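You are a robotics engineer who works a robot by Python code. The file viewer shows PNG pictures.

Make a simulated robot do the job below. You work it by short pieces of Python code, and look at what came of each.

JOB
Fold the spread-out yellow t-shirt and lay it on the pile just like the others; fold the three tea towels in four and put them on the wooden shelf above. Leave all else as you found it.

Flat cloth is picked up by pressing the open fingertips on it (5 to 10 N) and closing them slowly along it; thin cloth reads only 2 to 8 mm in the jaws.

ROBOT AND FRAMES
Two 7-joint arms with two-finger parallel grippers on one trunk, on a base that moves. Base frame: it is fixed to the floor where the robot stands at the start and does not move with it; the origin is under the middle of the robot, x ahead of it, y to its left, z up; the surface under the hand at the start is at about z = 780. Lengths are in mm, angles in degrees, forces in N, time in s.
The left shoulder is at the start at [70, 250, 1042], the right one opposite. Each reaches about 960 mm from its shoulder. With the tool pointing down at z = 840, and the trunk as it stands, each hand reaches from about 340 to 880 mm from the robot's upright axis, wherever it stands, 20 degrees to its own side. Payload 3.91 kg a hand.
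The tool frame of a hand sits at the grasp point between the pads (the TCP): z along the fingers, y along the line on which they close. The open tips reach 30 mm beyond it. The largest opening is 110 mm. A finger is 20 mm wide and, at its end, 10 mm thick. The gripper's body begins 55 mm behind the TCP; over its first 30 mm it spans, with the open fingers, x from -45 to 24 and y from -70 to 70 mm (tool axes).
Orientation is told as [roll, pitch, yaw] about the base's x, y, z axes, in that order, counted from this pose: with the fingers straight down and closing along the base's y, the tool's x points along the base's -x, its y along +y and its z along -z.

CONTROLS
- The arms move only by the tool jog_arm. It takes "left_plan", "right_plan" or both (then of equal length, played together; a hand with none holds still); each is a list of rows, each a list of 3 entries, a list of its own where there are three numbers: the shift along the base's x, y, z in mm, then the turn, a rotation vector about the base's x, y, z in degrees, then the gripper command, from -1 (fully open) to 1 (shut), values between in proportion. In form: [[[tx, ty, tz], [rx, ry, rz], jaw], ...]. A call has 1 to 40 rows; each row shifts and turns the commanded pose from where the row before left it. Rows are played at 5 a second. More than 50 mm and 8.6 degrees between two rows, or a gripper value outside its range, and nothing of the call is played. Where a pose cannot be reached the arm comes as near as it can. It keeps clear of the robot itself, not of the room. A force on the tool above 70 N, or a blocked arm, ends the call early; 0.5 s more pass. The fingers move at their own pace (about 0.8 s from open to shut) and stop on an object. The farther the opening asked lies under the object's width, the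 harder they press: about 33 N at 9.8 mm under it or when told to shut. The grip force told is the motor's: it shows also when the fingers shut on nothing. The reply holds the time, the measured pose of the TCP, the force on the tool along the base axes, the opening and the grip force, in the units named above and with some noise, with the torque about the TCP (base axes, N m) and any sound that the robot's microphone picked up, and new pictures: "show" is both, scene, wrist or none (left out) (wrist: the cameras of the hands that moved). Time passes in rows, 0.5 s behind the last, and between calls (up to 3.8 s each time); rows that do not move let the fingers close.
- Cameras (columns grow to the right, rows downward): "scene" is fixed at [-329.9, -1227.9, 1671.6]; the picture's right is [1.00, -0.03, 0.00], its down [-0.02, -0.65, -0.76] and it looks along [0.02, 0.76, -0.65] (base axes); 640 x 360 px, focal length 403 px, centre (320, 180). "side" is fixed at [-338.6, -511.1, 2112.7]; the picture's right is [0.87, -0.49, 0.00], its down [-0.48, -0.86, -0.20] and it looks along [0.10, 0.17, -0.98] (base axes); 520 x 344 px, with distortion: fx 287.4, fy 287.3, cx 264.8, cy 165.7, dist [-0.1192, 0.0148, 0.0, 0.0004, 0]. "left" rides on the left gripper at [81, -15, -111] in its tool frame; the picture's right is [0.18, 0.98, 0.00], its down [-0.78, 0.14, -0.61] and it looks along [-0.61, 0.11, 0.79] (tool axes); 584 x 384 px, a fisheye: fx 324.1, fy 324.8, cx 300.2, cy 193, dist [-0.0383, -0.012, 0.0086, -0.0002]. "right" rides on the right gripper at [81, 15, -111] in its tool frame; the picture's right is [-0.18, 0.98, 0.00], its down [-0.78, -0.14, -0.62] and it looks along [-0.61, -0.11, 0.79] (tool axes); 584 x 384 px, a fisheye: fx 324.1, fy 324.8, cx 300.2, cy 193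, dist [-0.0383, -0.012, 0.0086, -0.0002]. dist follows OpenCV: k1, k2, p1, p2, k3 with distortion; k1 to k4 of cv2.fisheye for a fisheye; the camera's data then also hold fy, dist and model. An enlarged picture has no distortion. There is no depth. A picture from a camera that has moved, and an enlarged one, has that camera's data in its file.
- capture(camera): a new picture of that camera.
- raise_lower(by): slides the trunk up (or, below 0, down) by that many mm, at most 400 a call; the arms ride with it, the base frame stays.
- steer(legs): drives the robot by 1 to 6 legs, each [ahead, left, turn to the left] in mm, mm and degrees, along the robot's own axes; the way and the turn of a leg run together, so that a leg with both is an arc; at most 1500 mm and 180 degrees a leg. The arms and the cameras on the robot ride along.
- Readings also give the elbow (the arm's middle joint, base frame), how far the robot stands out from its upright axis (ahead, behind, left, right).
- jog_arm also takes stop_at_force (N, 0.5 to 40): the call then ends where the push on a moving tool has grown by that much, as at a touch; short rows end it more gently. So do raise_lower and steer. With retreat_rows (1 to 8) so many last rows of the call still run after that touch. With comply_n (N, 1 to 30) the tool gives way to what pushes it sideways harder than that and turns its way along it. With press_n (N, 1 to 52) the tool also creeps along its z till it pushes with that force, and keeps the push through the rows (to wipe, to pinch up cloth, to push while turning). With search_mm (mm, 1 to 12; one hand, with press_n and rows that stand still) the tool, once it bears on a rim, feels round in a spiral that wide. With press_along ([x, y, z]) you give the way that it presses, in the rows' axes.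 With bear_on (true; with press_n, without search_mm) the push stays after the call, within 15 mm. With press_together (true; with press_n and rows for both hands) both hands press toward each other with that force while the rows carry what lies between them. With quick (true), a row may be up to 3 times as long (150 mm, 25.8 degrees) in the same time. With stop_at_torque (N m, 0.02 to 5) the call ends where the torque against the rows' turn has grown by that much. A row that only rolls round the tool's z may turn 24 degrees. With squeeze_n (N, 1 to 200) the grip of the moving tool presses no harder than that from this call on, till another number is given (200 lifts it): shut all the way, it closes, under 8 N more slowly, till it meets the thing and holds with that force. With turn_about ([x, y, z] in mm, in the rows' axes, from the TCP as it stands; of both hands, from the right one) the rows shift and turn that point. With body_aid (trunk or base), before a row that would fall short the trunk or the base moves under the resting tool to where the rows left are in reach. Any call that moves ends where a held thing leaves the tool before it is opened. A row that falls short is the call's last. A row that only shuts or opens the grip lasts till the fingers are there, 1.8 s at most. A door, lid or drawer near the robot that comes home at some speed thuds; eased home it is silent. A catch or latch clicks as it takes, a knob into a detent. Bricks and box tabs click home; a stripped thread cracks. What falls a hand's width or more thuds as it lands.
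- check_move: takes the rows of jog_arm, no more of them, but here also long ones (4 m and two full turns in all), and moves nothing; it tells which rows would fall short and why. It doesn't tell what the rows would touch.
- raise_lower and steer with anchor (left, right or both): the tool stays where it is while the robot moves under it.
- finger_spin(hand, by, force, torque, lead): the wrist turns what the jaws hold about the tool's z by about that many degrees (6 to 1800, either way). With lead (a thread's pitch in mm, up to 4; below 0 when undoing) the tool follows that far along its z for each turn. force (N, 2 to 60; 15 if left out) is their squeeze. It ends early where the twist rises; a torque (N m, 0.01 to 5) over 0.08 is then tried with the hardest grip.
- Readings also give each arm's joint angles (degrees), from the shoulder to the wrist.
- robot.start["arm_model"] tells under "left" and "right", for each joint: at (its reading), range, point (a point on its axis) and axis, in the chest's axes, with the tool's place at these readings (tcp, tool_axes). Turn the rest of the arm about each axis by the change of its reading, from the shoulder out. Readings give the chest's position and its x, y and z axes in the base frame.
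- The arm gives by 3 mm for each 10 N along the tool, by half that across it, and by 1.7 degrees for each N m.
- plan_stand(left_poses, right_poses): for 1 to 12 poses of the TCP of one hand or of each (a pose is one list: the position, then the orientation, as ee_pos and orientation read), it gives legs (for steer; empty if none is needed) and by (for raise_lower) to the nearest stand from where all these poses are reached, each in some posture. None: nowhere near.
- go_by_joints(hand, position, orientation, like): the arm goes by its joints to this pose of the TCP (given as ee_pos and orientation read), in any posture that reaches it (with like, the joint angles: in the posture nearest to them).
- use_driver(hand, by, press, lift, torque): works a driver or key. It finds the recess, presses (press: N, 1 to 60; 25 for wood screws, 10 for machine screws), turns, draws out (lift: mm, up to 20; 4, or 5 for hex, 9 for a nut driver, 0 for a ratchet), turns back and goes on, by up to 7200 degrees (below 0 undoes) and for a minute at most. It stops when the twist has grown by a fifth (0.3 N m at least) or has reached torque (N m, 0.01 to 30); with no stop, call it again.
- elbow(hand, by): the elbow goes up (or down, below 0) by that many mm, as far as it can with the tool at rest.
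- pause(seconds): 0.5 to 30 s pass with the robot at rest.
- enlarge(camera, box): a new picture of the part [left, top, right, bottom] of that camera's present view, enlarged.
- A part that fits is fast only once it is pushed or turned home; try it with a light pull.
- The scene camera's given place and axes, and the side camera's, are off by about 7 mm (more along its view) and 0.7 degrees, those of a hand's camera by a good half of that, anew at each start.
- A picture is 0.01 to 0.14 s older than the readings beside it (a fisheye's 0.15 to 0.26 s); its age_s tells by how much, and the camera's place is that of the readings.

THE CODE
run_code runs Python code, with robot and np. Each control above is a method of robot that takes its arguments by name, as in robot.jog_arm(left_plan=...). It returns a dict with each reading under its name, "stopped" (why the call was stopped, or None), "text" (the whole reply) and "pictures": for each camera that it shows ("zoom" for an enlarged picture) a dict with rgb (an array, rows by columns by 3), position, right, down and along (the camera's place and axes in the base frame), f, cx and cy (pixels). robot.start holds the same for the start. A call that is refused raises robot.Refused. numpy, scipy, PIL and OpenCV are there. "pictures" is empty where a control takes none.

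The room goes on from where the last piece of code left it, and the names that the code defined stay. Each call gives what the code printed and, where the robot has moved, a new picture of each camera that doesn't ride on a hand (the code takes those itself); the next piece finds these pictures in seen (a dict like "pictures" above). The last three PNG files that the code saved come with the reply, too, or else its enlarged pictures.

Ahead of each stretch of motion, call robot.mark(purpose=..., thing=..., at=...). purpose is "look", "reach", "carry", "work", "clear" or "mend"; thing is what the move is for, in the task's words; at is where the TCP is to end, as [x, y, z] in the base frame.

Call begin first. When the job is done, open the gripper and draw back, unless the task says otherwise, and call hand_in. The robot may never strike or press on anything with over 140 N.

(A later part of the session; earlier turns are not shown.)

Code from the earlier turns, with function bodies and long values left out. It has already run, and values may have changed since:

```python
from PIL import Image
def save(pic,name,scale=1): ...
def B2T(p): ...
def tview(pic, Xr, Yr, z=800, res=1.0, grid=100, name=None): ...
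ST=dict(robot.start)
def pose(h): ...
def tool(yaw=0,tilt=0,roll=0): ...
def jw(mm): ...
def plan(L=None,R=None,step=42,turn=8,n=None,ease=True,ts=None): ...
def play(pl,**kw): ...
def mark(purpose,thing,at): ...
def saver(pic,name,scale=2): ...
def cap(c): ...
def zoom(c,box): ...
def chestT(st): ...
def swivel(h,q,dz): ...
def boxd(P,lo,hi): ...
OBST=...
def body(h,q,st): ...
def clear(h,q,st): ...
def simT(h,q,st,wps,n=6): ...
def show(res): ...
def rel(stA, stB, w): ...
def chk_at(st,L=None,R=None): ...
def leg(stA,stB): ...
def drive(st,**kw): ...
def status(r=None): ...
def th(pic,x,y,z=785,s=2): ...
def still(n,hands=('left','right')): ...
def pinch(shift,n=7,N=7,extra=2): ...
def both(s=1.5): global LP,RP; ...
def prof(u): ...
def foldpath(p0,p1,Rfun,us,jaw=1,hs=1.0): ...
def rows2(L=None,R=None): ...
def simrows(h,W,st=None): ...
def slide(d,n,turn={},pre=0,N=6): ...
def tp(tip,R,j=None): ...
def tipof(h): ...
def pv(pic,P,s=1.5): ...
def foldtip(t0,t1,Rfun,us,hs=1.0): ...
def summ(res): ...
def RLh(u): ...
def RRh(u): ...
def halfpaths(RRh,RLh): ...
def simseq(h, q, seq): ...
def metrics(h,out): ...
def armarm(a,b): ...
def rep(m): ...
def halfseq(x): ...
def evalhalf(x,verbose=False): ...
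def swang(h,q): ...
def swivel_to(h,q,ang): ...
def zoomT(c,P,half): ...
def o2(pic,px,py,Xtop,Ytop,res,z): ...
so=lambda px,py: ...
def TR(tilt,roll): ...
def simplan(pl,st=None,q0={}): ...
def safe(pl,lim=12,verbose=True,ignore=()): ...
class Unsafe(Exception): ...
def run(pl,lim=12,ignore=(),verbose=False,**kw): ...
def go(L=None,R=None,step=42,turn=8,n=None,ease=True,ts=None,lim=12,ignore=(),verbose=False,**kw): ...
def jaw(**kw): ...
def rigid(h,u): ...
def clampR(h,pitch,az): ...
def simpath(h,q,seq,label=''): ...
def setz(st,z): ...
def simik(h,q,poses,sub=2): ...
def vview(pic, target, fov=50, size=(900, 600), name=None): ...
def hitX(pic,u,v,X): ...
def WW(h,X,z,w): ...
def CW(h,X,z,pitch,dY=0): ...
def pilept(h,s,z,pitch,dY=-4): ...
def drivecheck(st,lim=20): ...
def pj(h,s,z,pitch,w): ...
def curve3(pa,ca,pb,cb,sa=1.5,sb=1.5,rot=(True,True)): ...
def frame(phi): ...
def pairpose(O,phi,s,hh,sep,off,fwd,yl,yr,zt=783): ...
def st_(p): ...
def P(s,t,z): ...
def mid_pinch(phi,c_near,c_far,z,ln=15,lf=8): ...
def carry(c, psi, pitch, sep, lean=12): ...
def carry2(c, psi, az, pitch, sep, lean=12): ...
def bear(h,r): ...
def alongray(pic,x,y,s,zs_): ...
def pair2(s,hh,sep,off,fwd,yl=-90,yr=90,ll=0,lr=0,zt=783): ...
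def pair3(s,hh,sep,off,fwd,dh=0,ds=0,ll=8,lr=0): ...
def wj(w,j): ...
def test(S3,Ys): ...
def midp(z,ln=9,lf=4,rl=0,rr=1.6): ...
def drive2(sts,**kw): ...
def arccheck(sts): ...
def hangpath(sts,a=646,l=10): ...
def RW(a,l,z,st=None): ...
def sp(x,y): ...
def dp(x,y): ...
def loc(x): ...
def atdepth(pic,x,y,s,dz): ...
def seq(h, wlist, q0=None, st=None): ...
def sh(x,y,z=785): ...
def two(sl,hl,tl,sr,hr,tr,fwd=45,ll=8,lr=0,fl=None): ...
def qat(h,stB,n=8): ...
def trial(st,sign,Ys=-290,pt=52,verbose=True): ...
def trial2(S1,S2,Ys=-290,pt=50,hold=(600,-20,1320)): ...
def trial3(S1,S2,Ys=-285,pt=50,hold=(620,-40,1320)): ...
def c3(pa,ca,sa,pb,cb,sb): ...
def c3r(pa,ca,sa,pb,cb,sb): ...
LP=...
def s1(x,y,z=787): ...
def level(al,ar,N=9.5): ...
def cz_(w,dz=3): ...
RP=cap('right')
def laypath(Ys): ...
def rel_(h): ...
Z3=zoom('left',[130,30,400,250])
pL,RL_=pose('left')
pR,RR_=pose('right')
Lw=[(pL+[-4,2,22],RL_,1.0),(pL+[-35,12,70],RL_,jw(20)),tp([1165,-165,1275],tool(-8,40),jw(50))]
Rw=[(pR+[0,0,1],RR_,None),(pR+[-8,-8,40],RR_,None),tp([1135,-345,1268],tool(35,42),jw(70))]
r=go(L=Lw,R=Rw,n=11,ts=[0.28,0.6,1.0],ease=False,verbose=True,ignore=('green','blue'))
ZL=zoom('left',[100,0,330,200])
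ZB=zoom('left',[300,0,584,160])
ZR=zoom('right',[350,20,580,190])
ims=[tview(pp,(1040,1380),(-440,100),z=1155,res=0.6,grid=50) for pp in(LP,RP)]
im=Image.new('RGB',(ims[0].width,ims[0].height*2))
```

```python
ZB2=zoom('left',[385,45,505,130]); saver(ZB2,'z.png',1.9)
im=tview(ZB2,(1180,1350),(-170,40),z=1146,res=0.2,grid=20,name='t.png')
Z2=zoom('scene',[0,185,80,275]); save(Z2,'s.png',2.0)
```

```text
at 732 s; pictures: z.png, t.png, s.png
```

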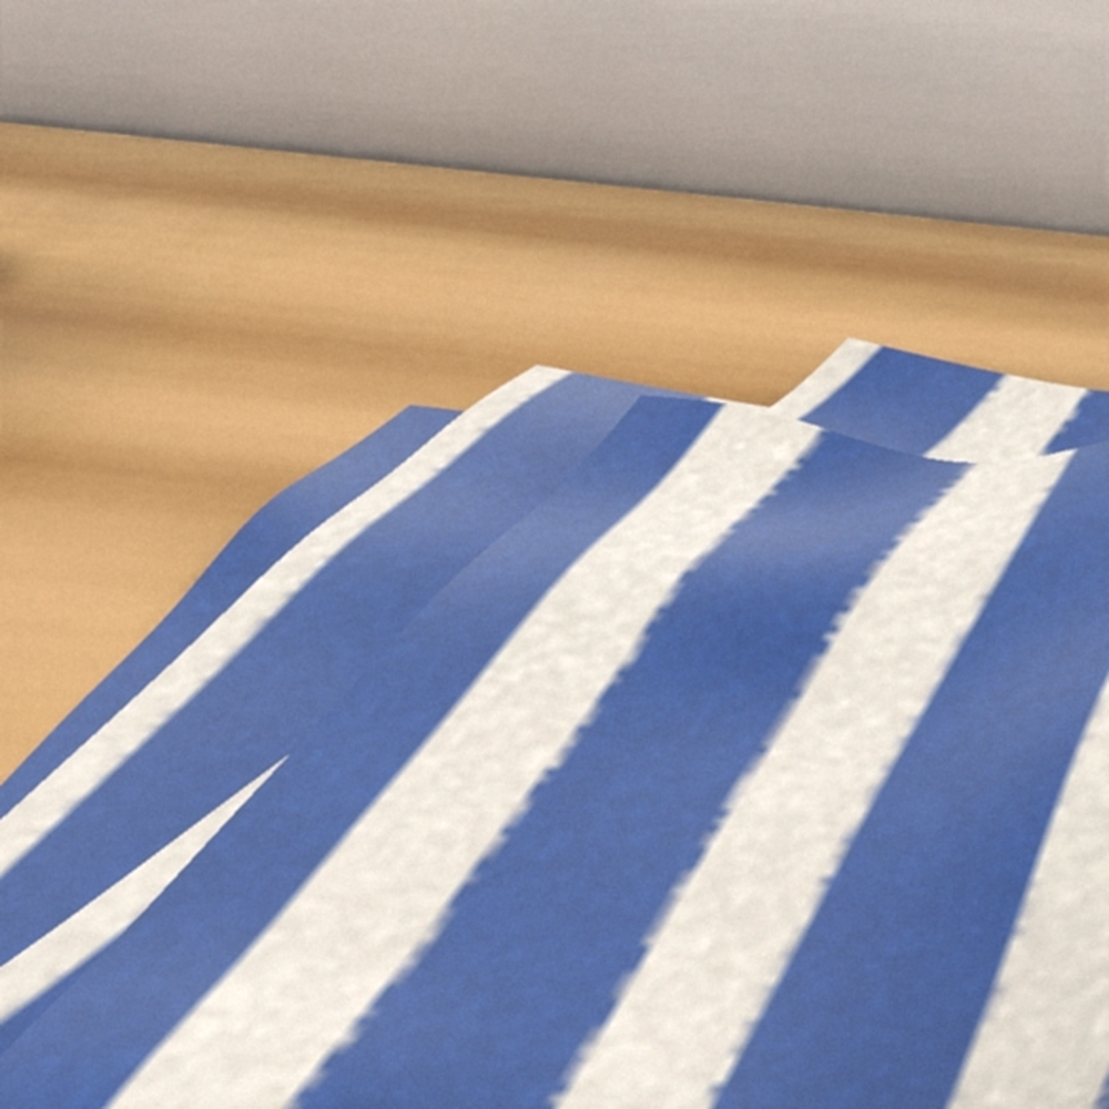

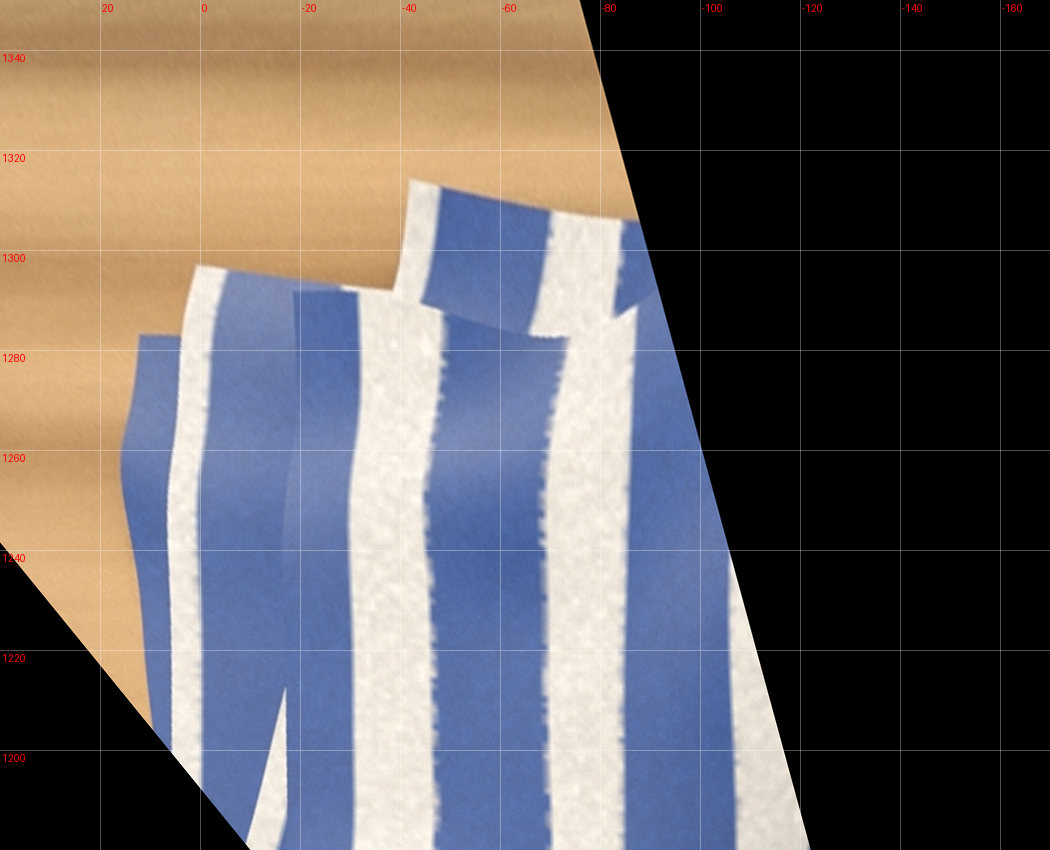

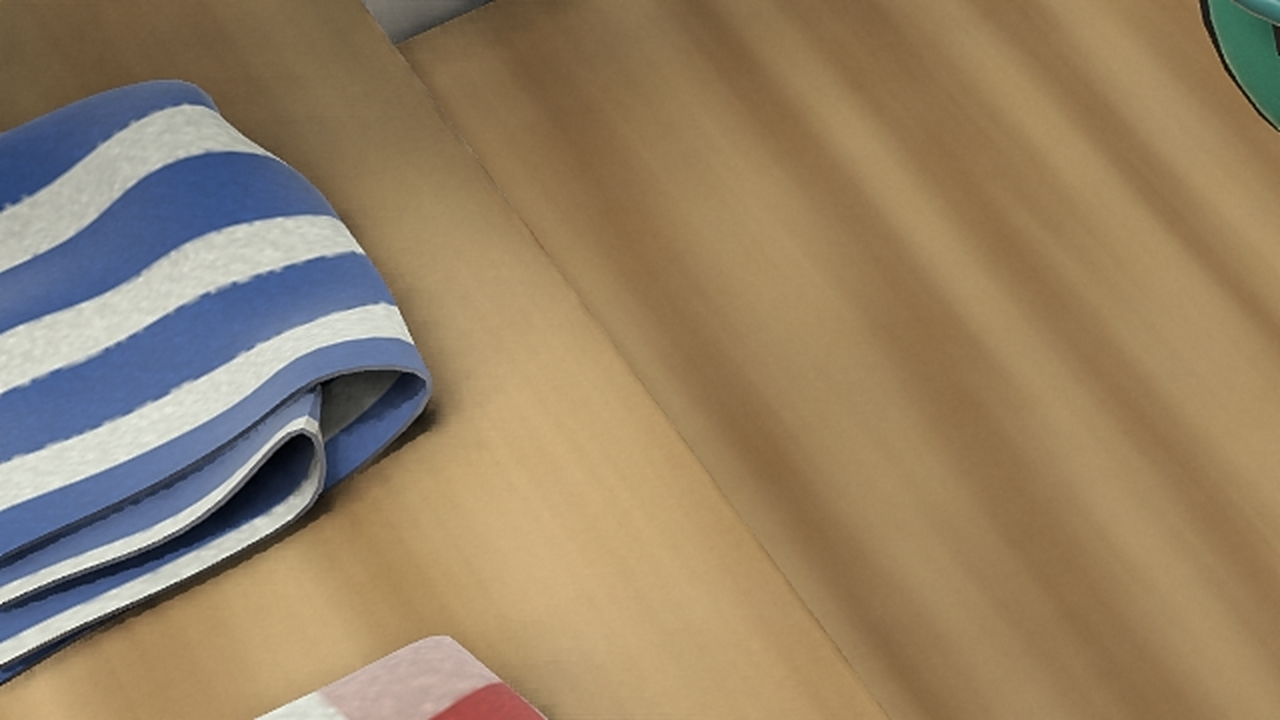

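```python
c1=np.array([1274,11,1143.]); c3p=np.array([1305,-52,1143.]); ax=(c1-c3p); dist=np.linalg.norm(ax); yaw=np.degrees(np.arctan2(ax[1],ax[0]))-90; print(dist,yaw)
for pt in (25,32,40):
    Rb=tool(yaw,pt); tb=(c1+c3p)/2-10*Rb[:,0]
    Lw=[tp(tb+[-30,-25,75],tool(yaw-8,pt+4),jw(dist-10)),tp(tb+[0,0,2],Rb,jw(dist-10))]
    pl=plan(L=Lw,step=30,turn=7); n=len(pl['left_plan']); pl2=dict(pl); pl2.update(still(n,('right',))); print(pt,n,safe(pl2,12,True,('blue',)))
```

```text
70.21395872616783 26.200114841347343
left {'err': np.float64(0.1), 'cl': {'blue': 38}, 'jm': [114, 16, 121, 55, 151, 11, 118]} qend [53, -1, -11, 57, -13, -96, 54]
right {'err': np.float64(0.0), 'cl': {}, 'jm': [111, 44, 111, 71, 98, 37, 144]} qend [59, 21, -36, 73, 66, -78, -28]
arm-arm 104
25 12 True
left {'err': np.float64(0.3), 'cl': {'blue': 24}, 'jm': [113, 17, 121, 57, 147, 13, 116]} qend [50, -1, -14, 61, -17, -93, 56]
right {'err': np.float64(0.0), 'cl': {}, 'jm': [111, 44, 111, 71, 98, 37, 144]} qend [59, 21, -36, 73, 66, -78, -28]
arm-arm 103
32 12 True
left {'err': np.float64(0.3), 'cl': {'shelf': 44, 'blue': 4}, 'jm': [113, 17, 121, 57, 142, 13, 113]} qend [48, 0, -18, 64, -22, -91, 59]
right {'err': np.float64(0.0), 'cl': {}, 'jm': [111, 44, 111, 71, 98, 37, 144]} qend [59, 21, -36, 73, 66, -78, -28]
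arm-arm 103
40 12 True
at 732 s; pictures: scene, side
```

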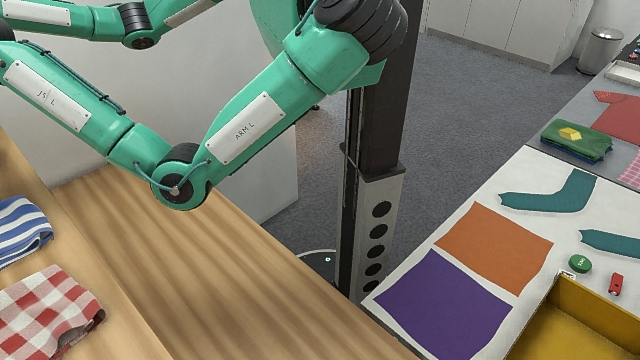

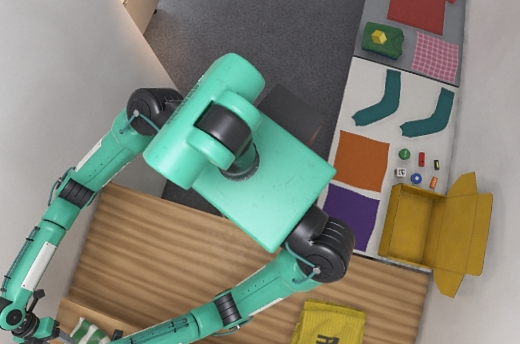

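```python
Rb=tool(yaw,28); tb=(c1+c3p)/2-10*Rb[:,0]
Lw=[tp(tb+[-40,-35,85],tool(yaw-10,33),jw(dist-10)),tp(tb+[0,0,20],Rb,jw(dist-10))]
mark('mend','blue striped tea towel',tp(tb,Rb)[0])
r=go(L=Lw,step=30,turn=7,ignore=('blue',)); status(r)
LP=cap('left'); saver(LP,'l.png',1.5)
ZB2=zoom('left',[190,70,430,210]); saver(ZB2,'z.png',1.9)
im=tview(ZB2,(1220,1340),(-90,40),z=1143,res=0.16,grid=20,name='t.png')
```

```text
stopped: None
t 735.3 stand [447.5, 71.7, -22.5, 1470.7]
left p [1285.3  -22.5 1194.5] z [0.42, 0.2, -0.88] y [-0.44, 0.9, -0.0] w 59.4 gf 0.1 F [-1.3 -0.7 -1. ] elb [909, 136, 1245] q [53, -1, -12, 60, -15, -96, 54]
right p [1118.3 -356.8 1285.1] z [0.54, 0.38, -0.75] y [-0.57, 0.82, 0.01] w 69.1 gf 0.1 F [ 0.2  0.2 -0.8] elb [668, -440, 1289] q [59, 21, -36, 73, 66, -78, -28]
at 735 s; pictures: scene, side, l.png, z.png, t.png
```

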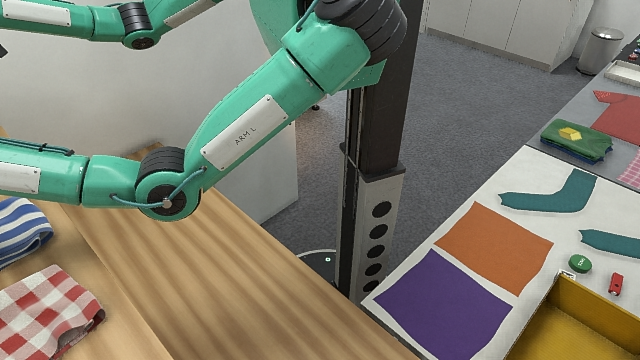

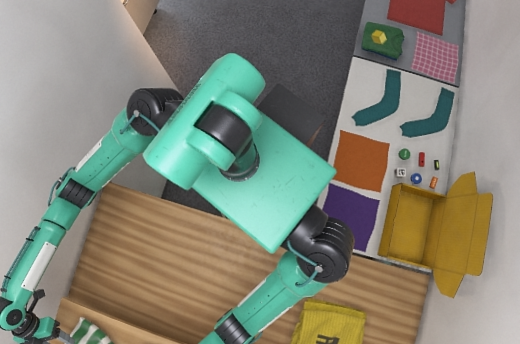

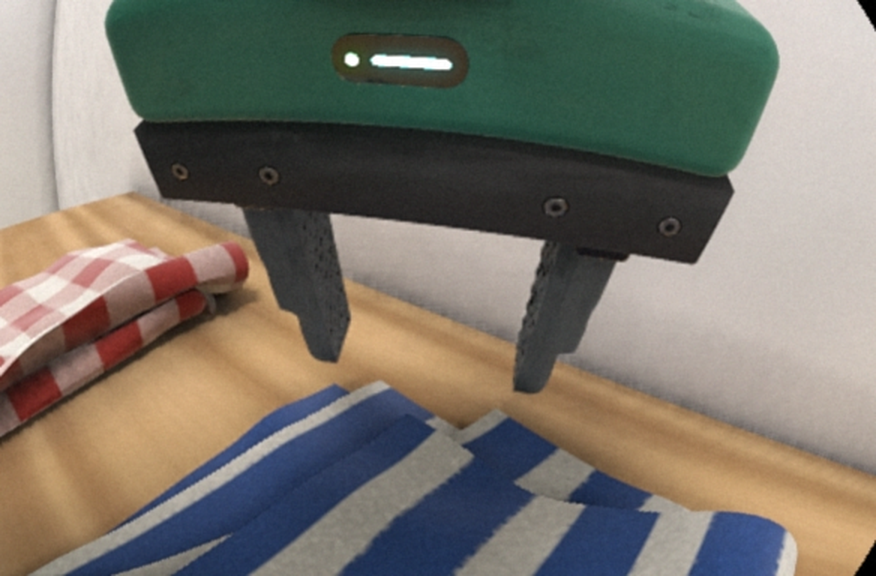

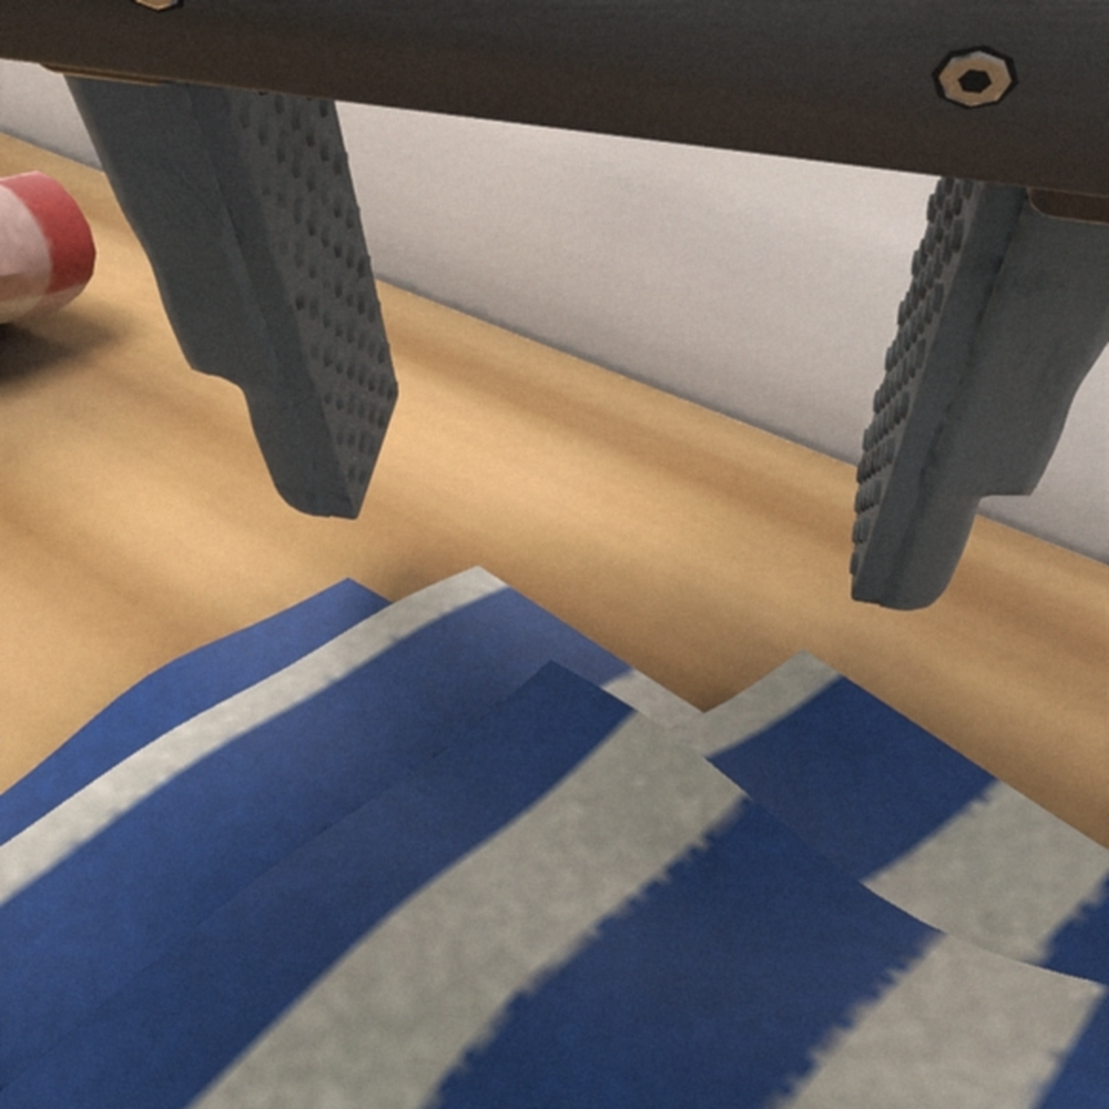

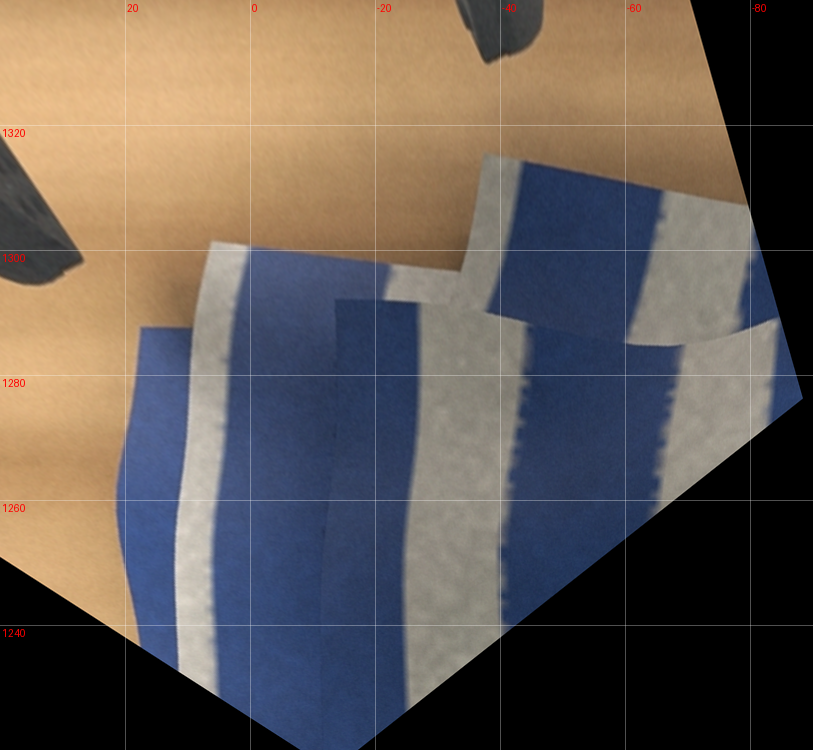

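```python
cc=np.array([1290.5,-15.8,1143.]); tb=cc-10*Rb[:,0]
r=go(L=[tp(tb+[0,0,4],Rb)],n=3,ignore=('blue',))
r=play(still(5,('left',)),press_n=7,press_along=[0,0,-1])
print(tipof('left'),tb,bear('left',r))
ZB2=zoom('left',[190,70,430,210]); saver(ZB2,'z.png',1.9)
```

```text
[1298.2  -12.3 1147.1] [1298.4  -11.9 1147.7] (-15.5, -26.4, array([-0.7, -0. ,  7.8]))
at 738 s; pictures: scene, side, z.png
```

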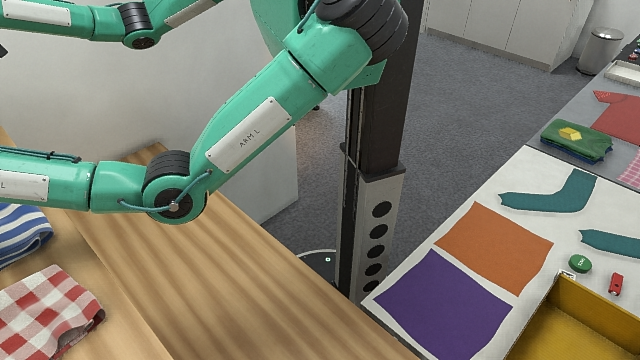

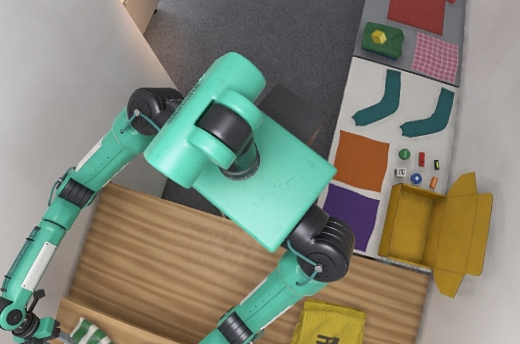

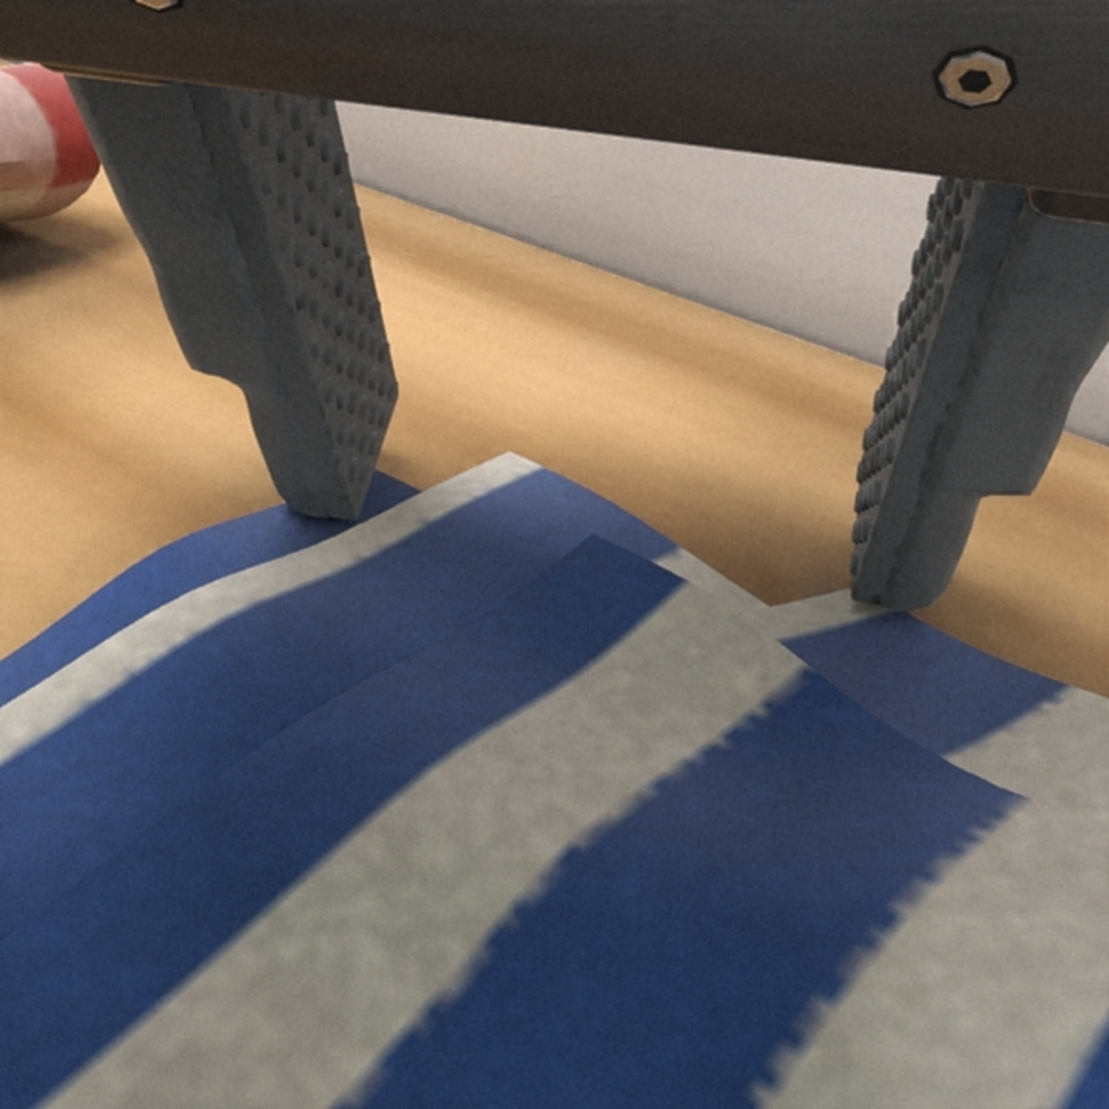

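```python
tl=tipof('left'); R2=tool(yaw+7,28); c2=np.array([1289.8,-2.0,0]); t2=c2-10*R2[:,0]; t2[2]=tl[2]
pl=plan(L=[tp(t2,R2,jw(31))],n=8,ease=False)
for row in pl['left_plan']: row[0][2]=0.0
print(safe(pl,12,True,('blue',)))
r=play(pl,press_n=7,press_along=[0,0,-1])
print(tipof('left'),bear('left',r),ST['left_grip_width'])
both()
ZB2=zoom('left',[150,30,470,210]); saver(ZB2,'z.png',1.9)
```

```text
left {'err': np.float64(0.0), 'cl': {'blue': 30}, 'jm': [117, 22, 135, 56, 147, 19, 112]} qend [52, -1, -11, 58, -17, -96, 60]
True
[1296.6    0.7 1147.1] (-16.8, -28.2, array([-2. , -3.1,  7.5])) 31.1
at 740 s; pictures: scene, side, l.png, r.png, z.png
```

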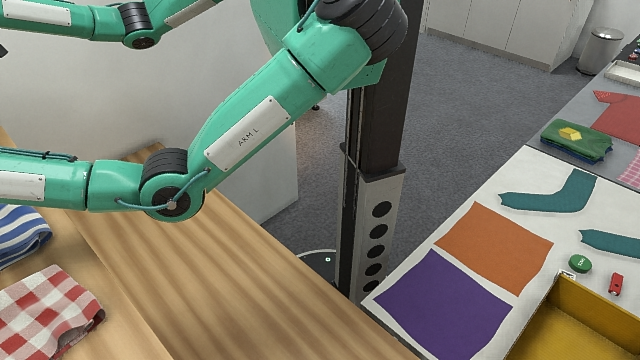

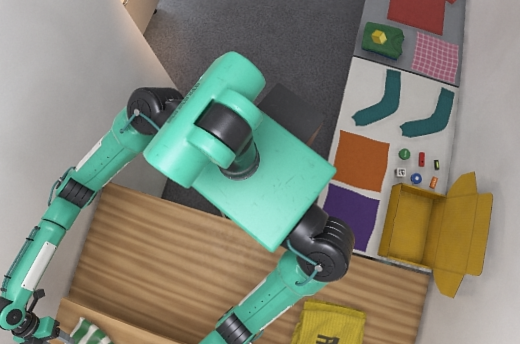

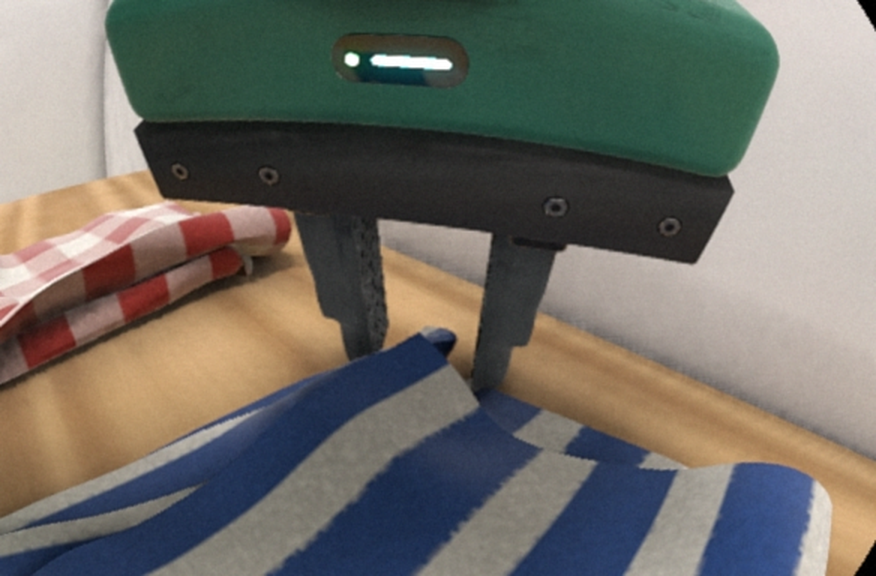

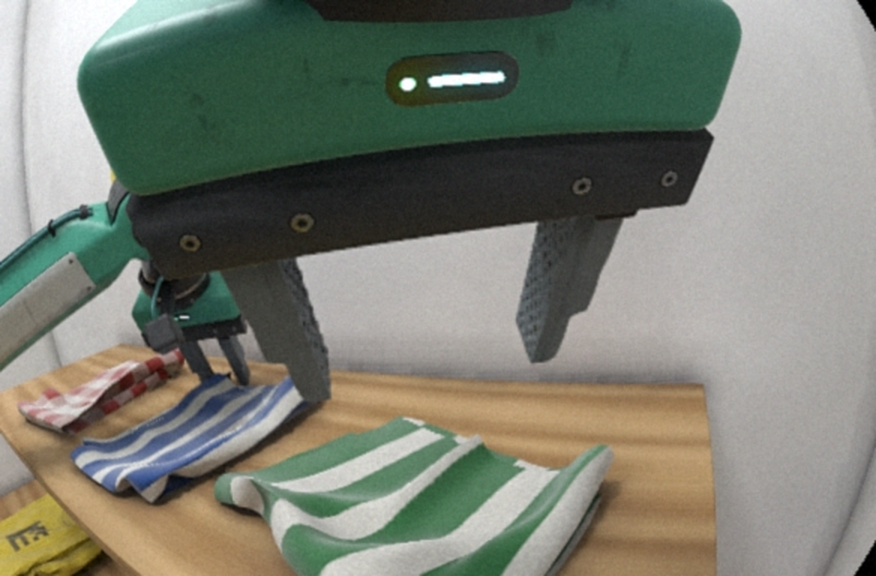

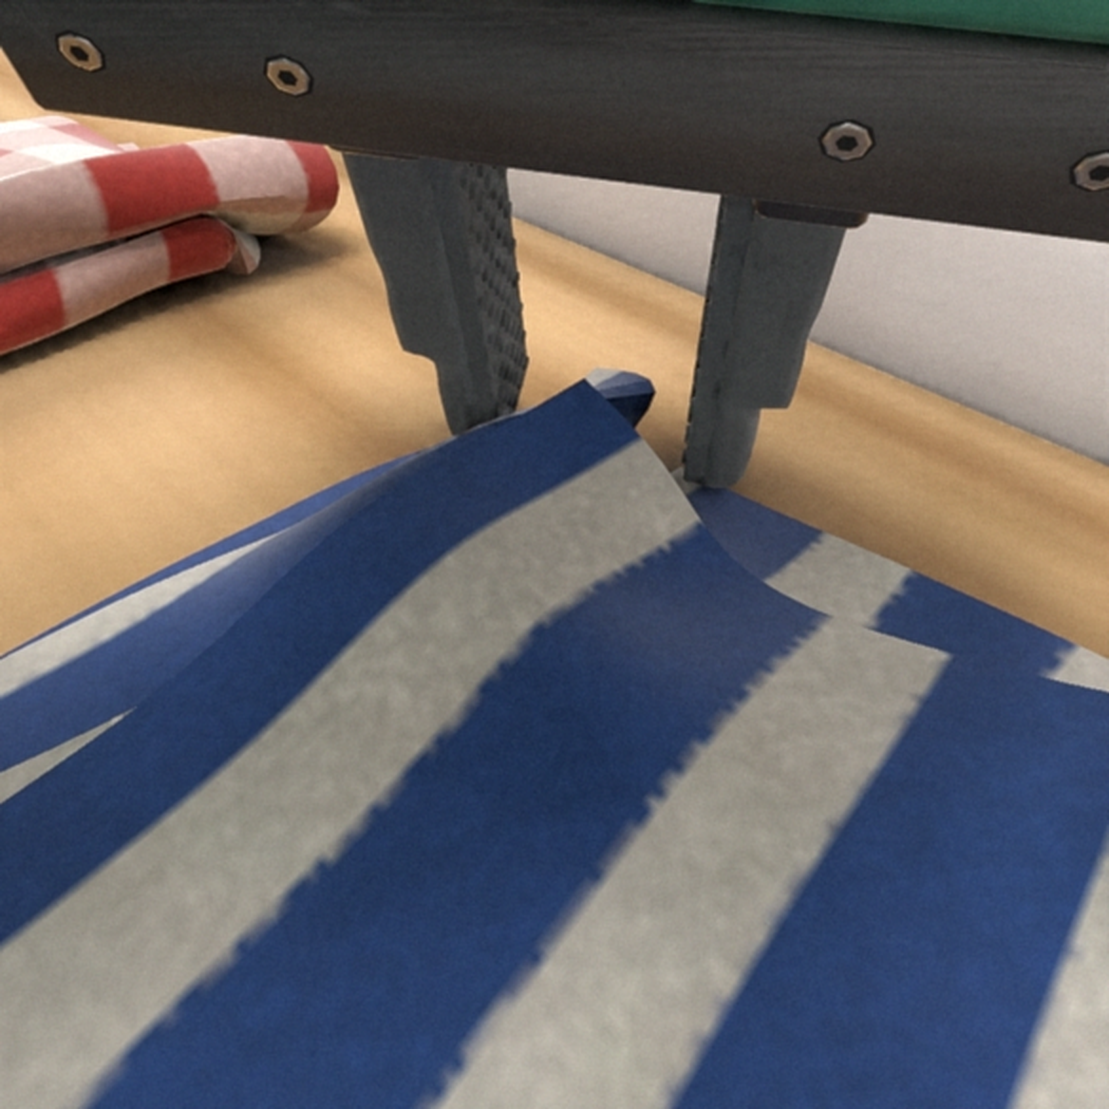

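```python
pL,RL_=pose('left')
mark('clear','blue striped tea towel',pL+[-20,-10,60])
r=go(L=[(pL+[0,0,16],RL_,jw(34)),(pL+[-14,-8,50],RL_,jw(60))],n=7,ts=[0.5,1.0],ease=False,ignore=('blue',))
LP2=cap('left'); saver(LP2,'l.png',1.5)
ZB3=zoom('left',[190,20,430,180]); saver(ZB3,'z.png',1.9)
im=tview(ZB3,(1220,1340),(-90,60),z=1145,res=0.18,grid=20,name='t.png')
```

```text
at 741 s; pictures: scene, side, l.png, z.png, t.png
```

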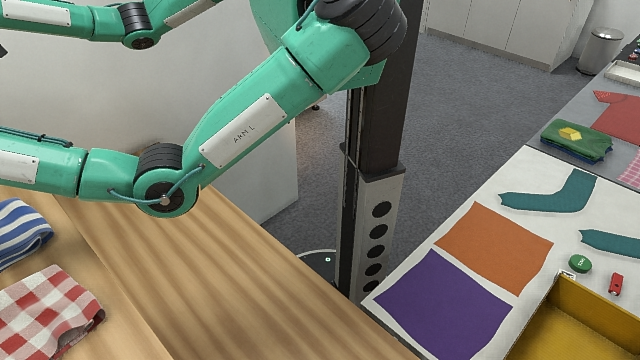

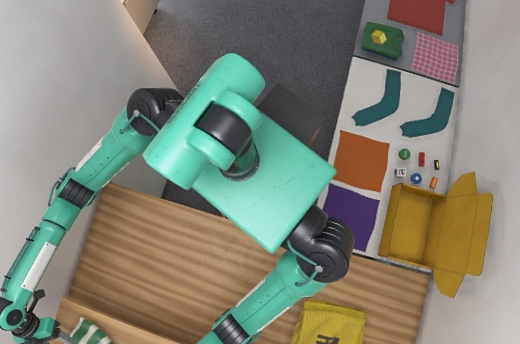

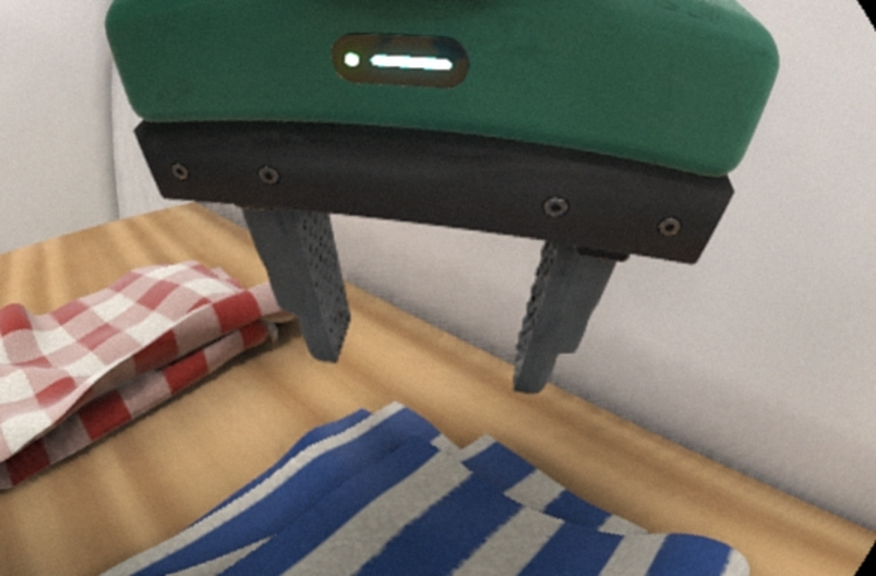

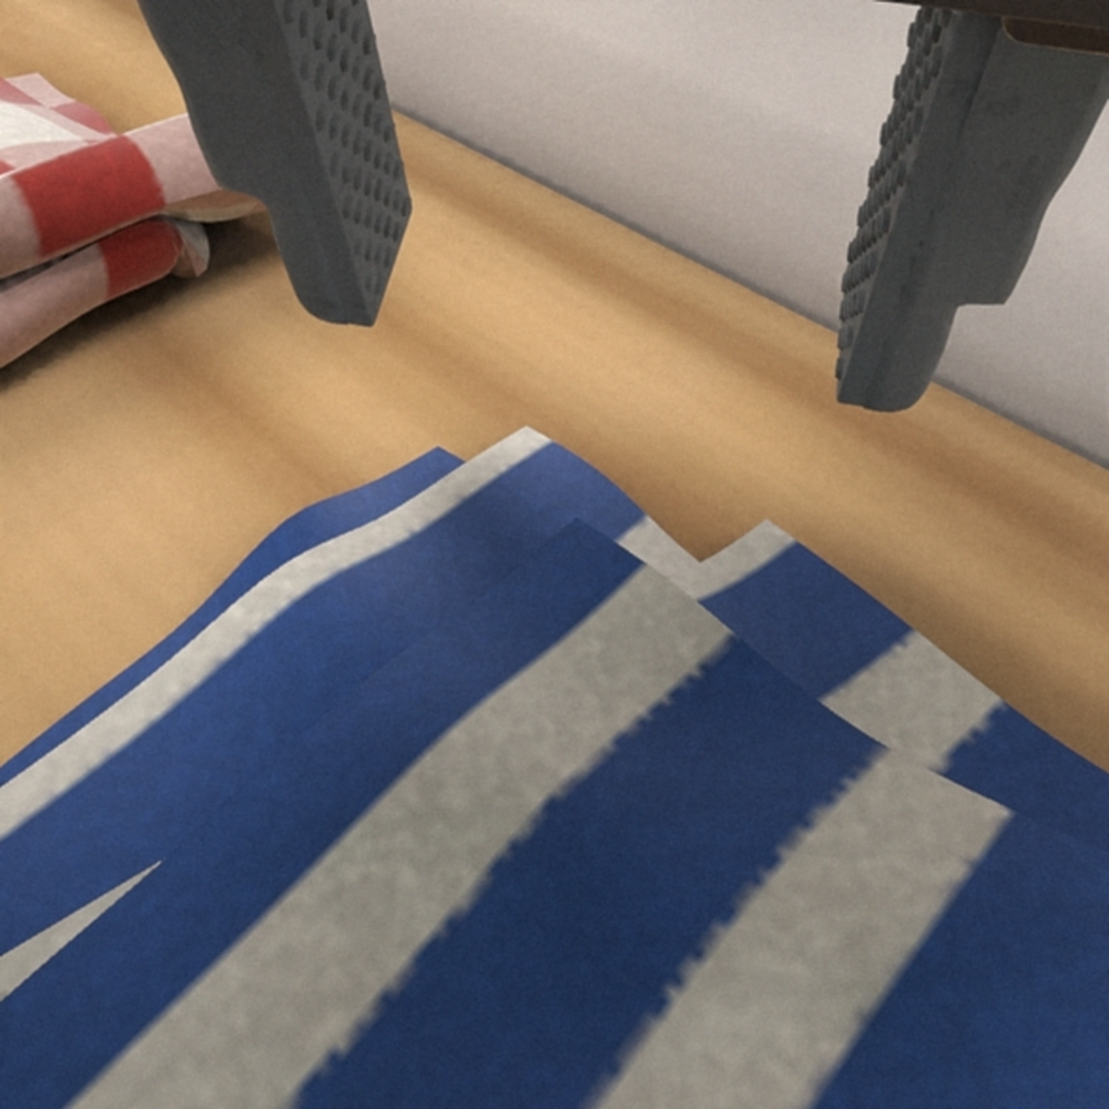

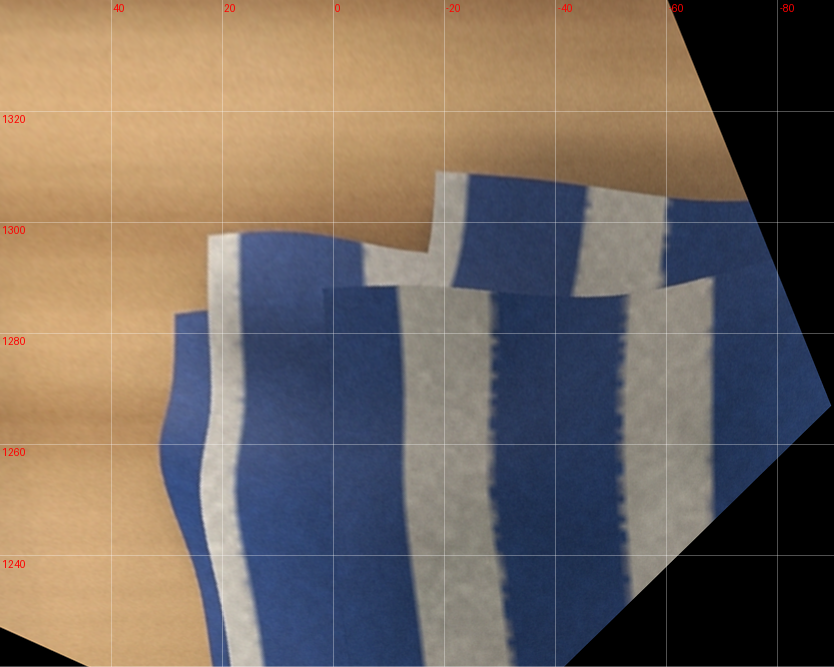

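```python
import inspect
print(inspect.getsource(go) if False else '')
status()
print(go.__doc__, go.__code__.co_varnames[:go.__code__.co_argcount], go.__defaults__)
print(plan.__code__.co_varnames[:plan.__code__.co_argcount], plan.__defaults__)
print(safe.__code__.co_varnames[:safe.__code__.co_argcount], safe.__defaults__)
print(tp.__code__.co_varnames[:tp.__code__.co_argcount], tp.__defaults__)
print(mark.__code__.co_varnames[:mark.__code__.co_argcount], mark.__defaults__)
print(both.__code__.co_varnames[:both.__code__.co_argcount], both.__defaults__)
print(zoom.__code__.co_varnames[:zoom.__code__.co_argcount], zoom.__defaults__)
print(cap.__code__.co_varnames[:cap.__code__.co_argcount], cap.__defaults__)
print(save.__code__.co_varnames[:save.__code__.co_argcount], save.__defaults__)
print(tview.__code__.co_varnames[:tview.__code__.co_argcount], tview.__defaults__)
print(OBST)
```

```text
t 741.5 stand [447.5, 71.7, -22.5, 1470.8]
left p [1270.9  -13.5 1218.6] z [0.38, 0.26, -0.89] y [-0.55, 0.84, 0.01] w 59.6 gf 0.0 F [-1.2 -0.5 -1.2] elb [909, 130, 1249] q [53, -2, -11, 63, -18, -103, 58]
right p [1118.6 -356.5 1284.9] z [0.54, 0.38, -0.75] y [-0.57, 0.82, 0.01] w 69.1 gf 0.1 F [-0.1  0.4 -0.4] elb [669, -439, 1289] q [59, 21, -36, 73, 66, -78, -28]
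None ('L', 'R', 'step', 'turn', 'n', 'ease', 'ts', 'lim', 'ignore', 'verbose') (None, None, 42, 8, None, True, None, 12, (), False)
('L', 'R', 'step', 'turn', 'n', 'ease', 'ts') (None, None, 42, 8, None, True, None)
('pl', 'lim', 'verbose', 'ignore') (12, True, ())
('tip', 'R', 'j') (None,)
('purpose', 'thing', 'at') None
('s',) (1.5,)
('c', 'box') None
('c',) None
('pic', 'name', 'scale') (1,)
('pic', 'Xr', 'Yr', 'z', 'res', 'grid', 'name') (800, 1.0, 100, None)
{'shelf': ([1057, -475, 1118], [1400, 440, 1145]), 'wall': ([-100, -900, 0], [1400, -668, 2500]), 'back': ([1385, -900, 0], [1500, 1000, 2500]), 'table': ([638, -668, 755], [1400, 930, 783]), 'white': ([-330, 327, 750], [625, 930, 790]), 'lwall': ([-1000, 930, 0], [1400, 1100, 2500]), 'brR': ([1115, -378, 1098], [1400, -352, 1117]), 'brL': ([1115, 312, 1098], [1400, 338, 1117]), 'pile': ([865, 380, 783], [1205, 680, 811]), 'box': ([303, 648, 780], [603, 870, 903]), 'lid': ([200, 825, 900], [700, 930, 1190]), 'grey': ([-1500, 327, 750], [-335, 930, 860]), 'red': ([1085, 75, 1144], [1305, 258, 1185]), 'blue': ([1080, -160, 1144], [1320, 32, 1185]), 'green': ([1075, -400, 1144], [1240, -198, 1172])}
at 741 s; pictures: none, as the robot has not moved
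```

```python
Lw=[tp([1270,-12,1235],tool(33,28),jw(90)), tp([1000,-30,1290],tool(15,35),-1)]
Rw=[tp([1120,-343,1280],tool(35,42),jw(90)), tp([975,-330,1290],tool(20,40),-1)]
pl=plan(L=Lw,R=Rw)
print(type(pl), pl.keys() if isinstance(pl,dict) else len(pl))
print(safe(pl,verbose=True))
s=cap('side'); save(s,'side_a.png',2)
s=cap('scene'); save(s,'scene_a.png',2)
```

```text
<class 'dict'> dict_keys(['left_plan', 'right_plan'])
left {'err': np.float64(85.8), 'cl': {'chest': 1}, 'jm': [87, 6, 130, 28, 122, 3, 114]} qend [21, -17, -17, 116, -42, -112, 32]
right {'err': np.float64(0.3), 'cl': {}, 'jm': [111, 44, 111, 31, 98, 29, 144]} qend [45, 36, -31, 113, 59, -86, 5]
arm-arm 180
left hand would fall short: row 9, 10, 11, 12, 13 (row 9: the arm would meet the robot's body; short by 28.0 mm and 2.0 degrees; another posture of the arm reaches the last pose; with body_aid the robot looks for a place from which the rows are in reach)
False
at 741 s; pictures: scene, side, side_a.png, scene_a.png
```

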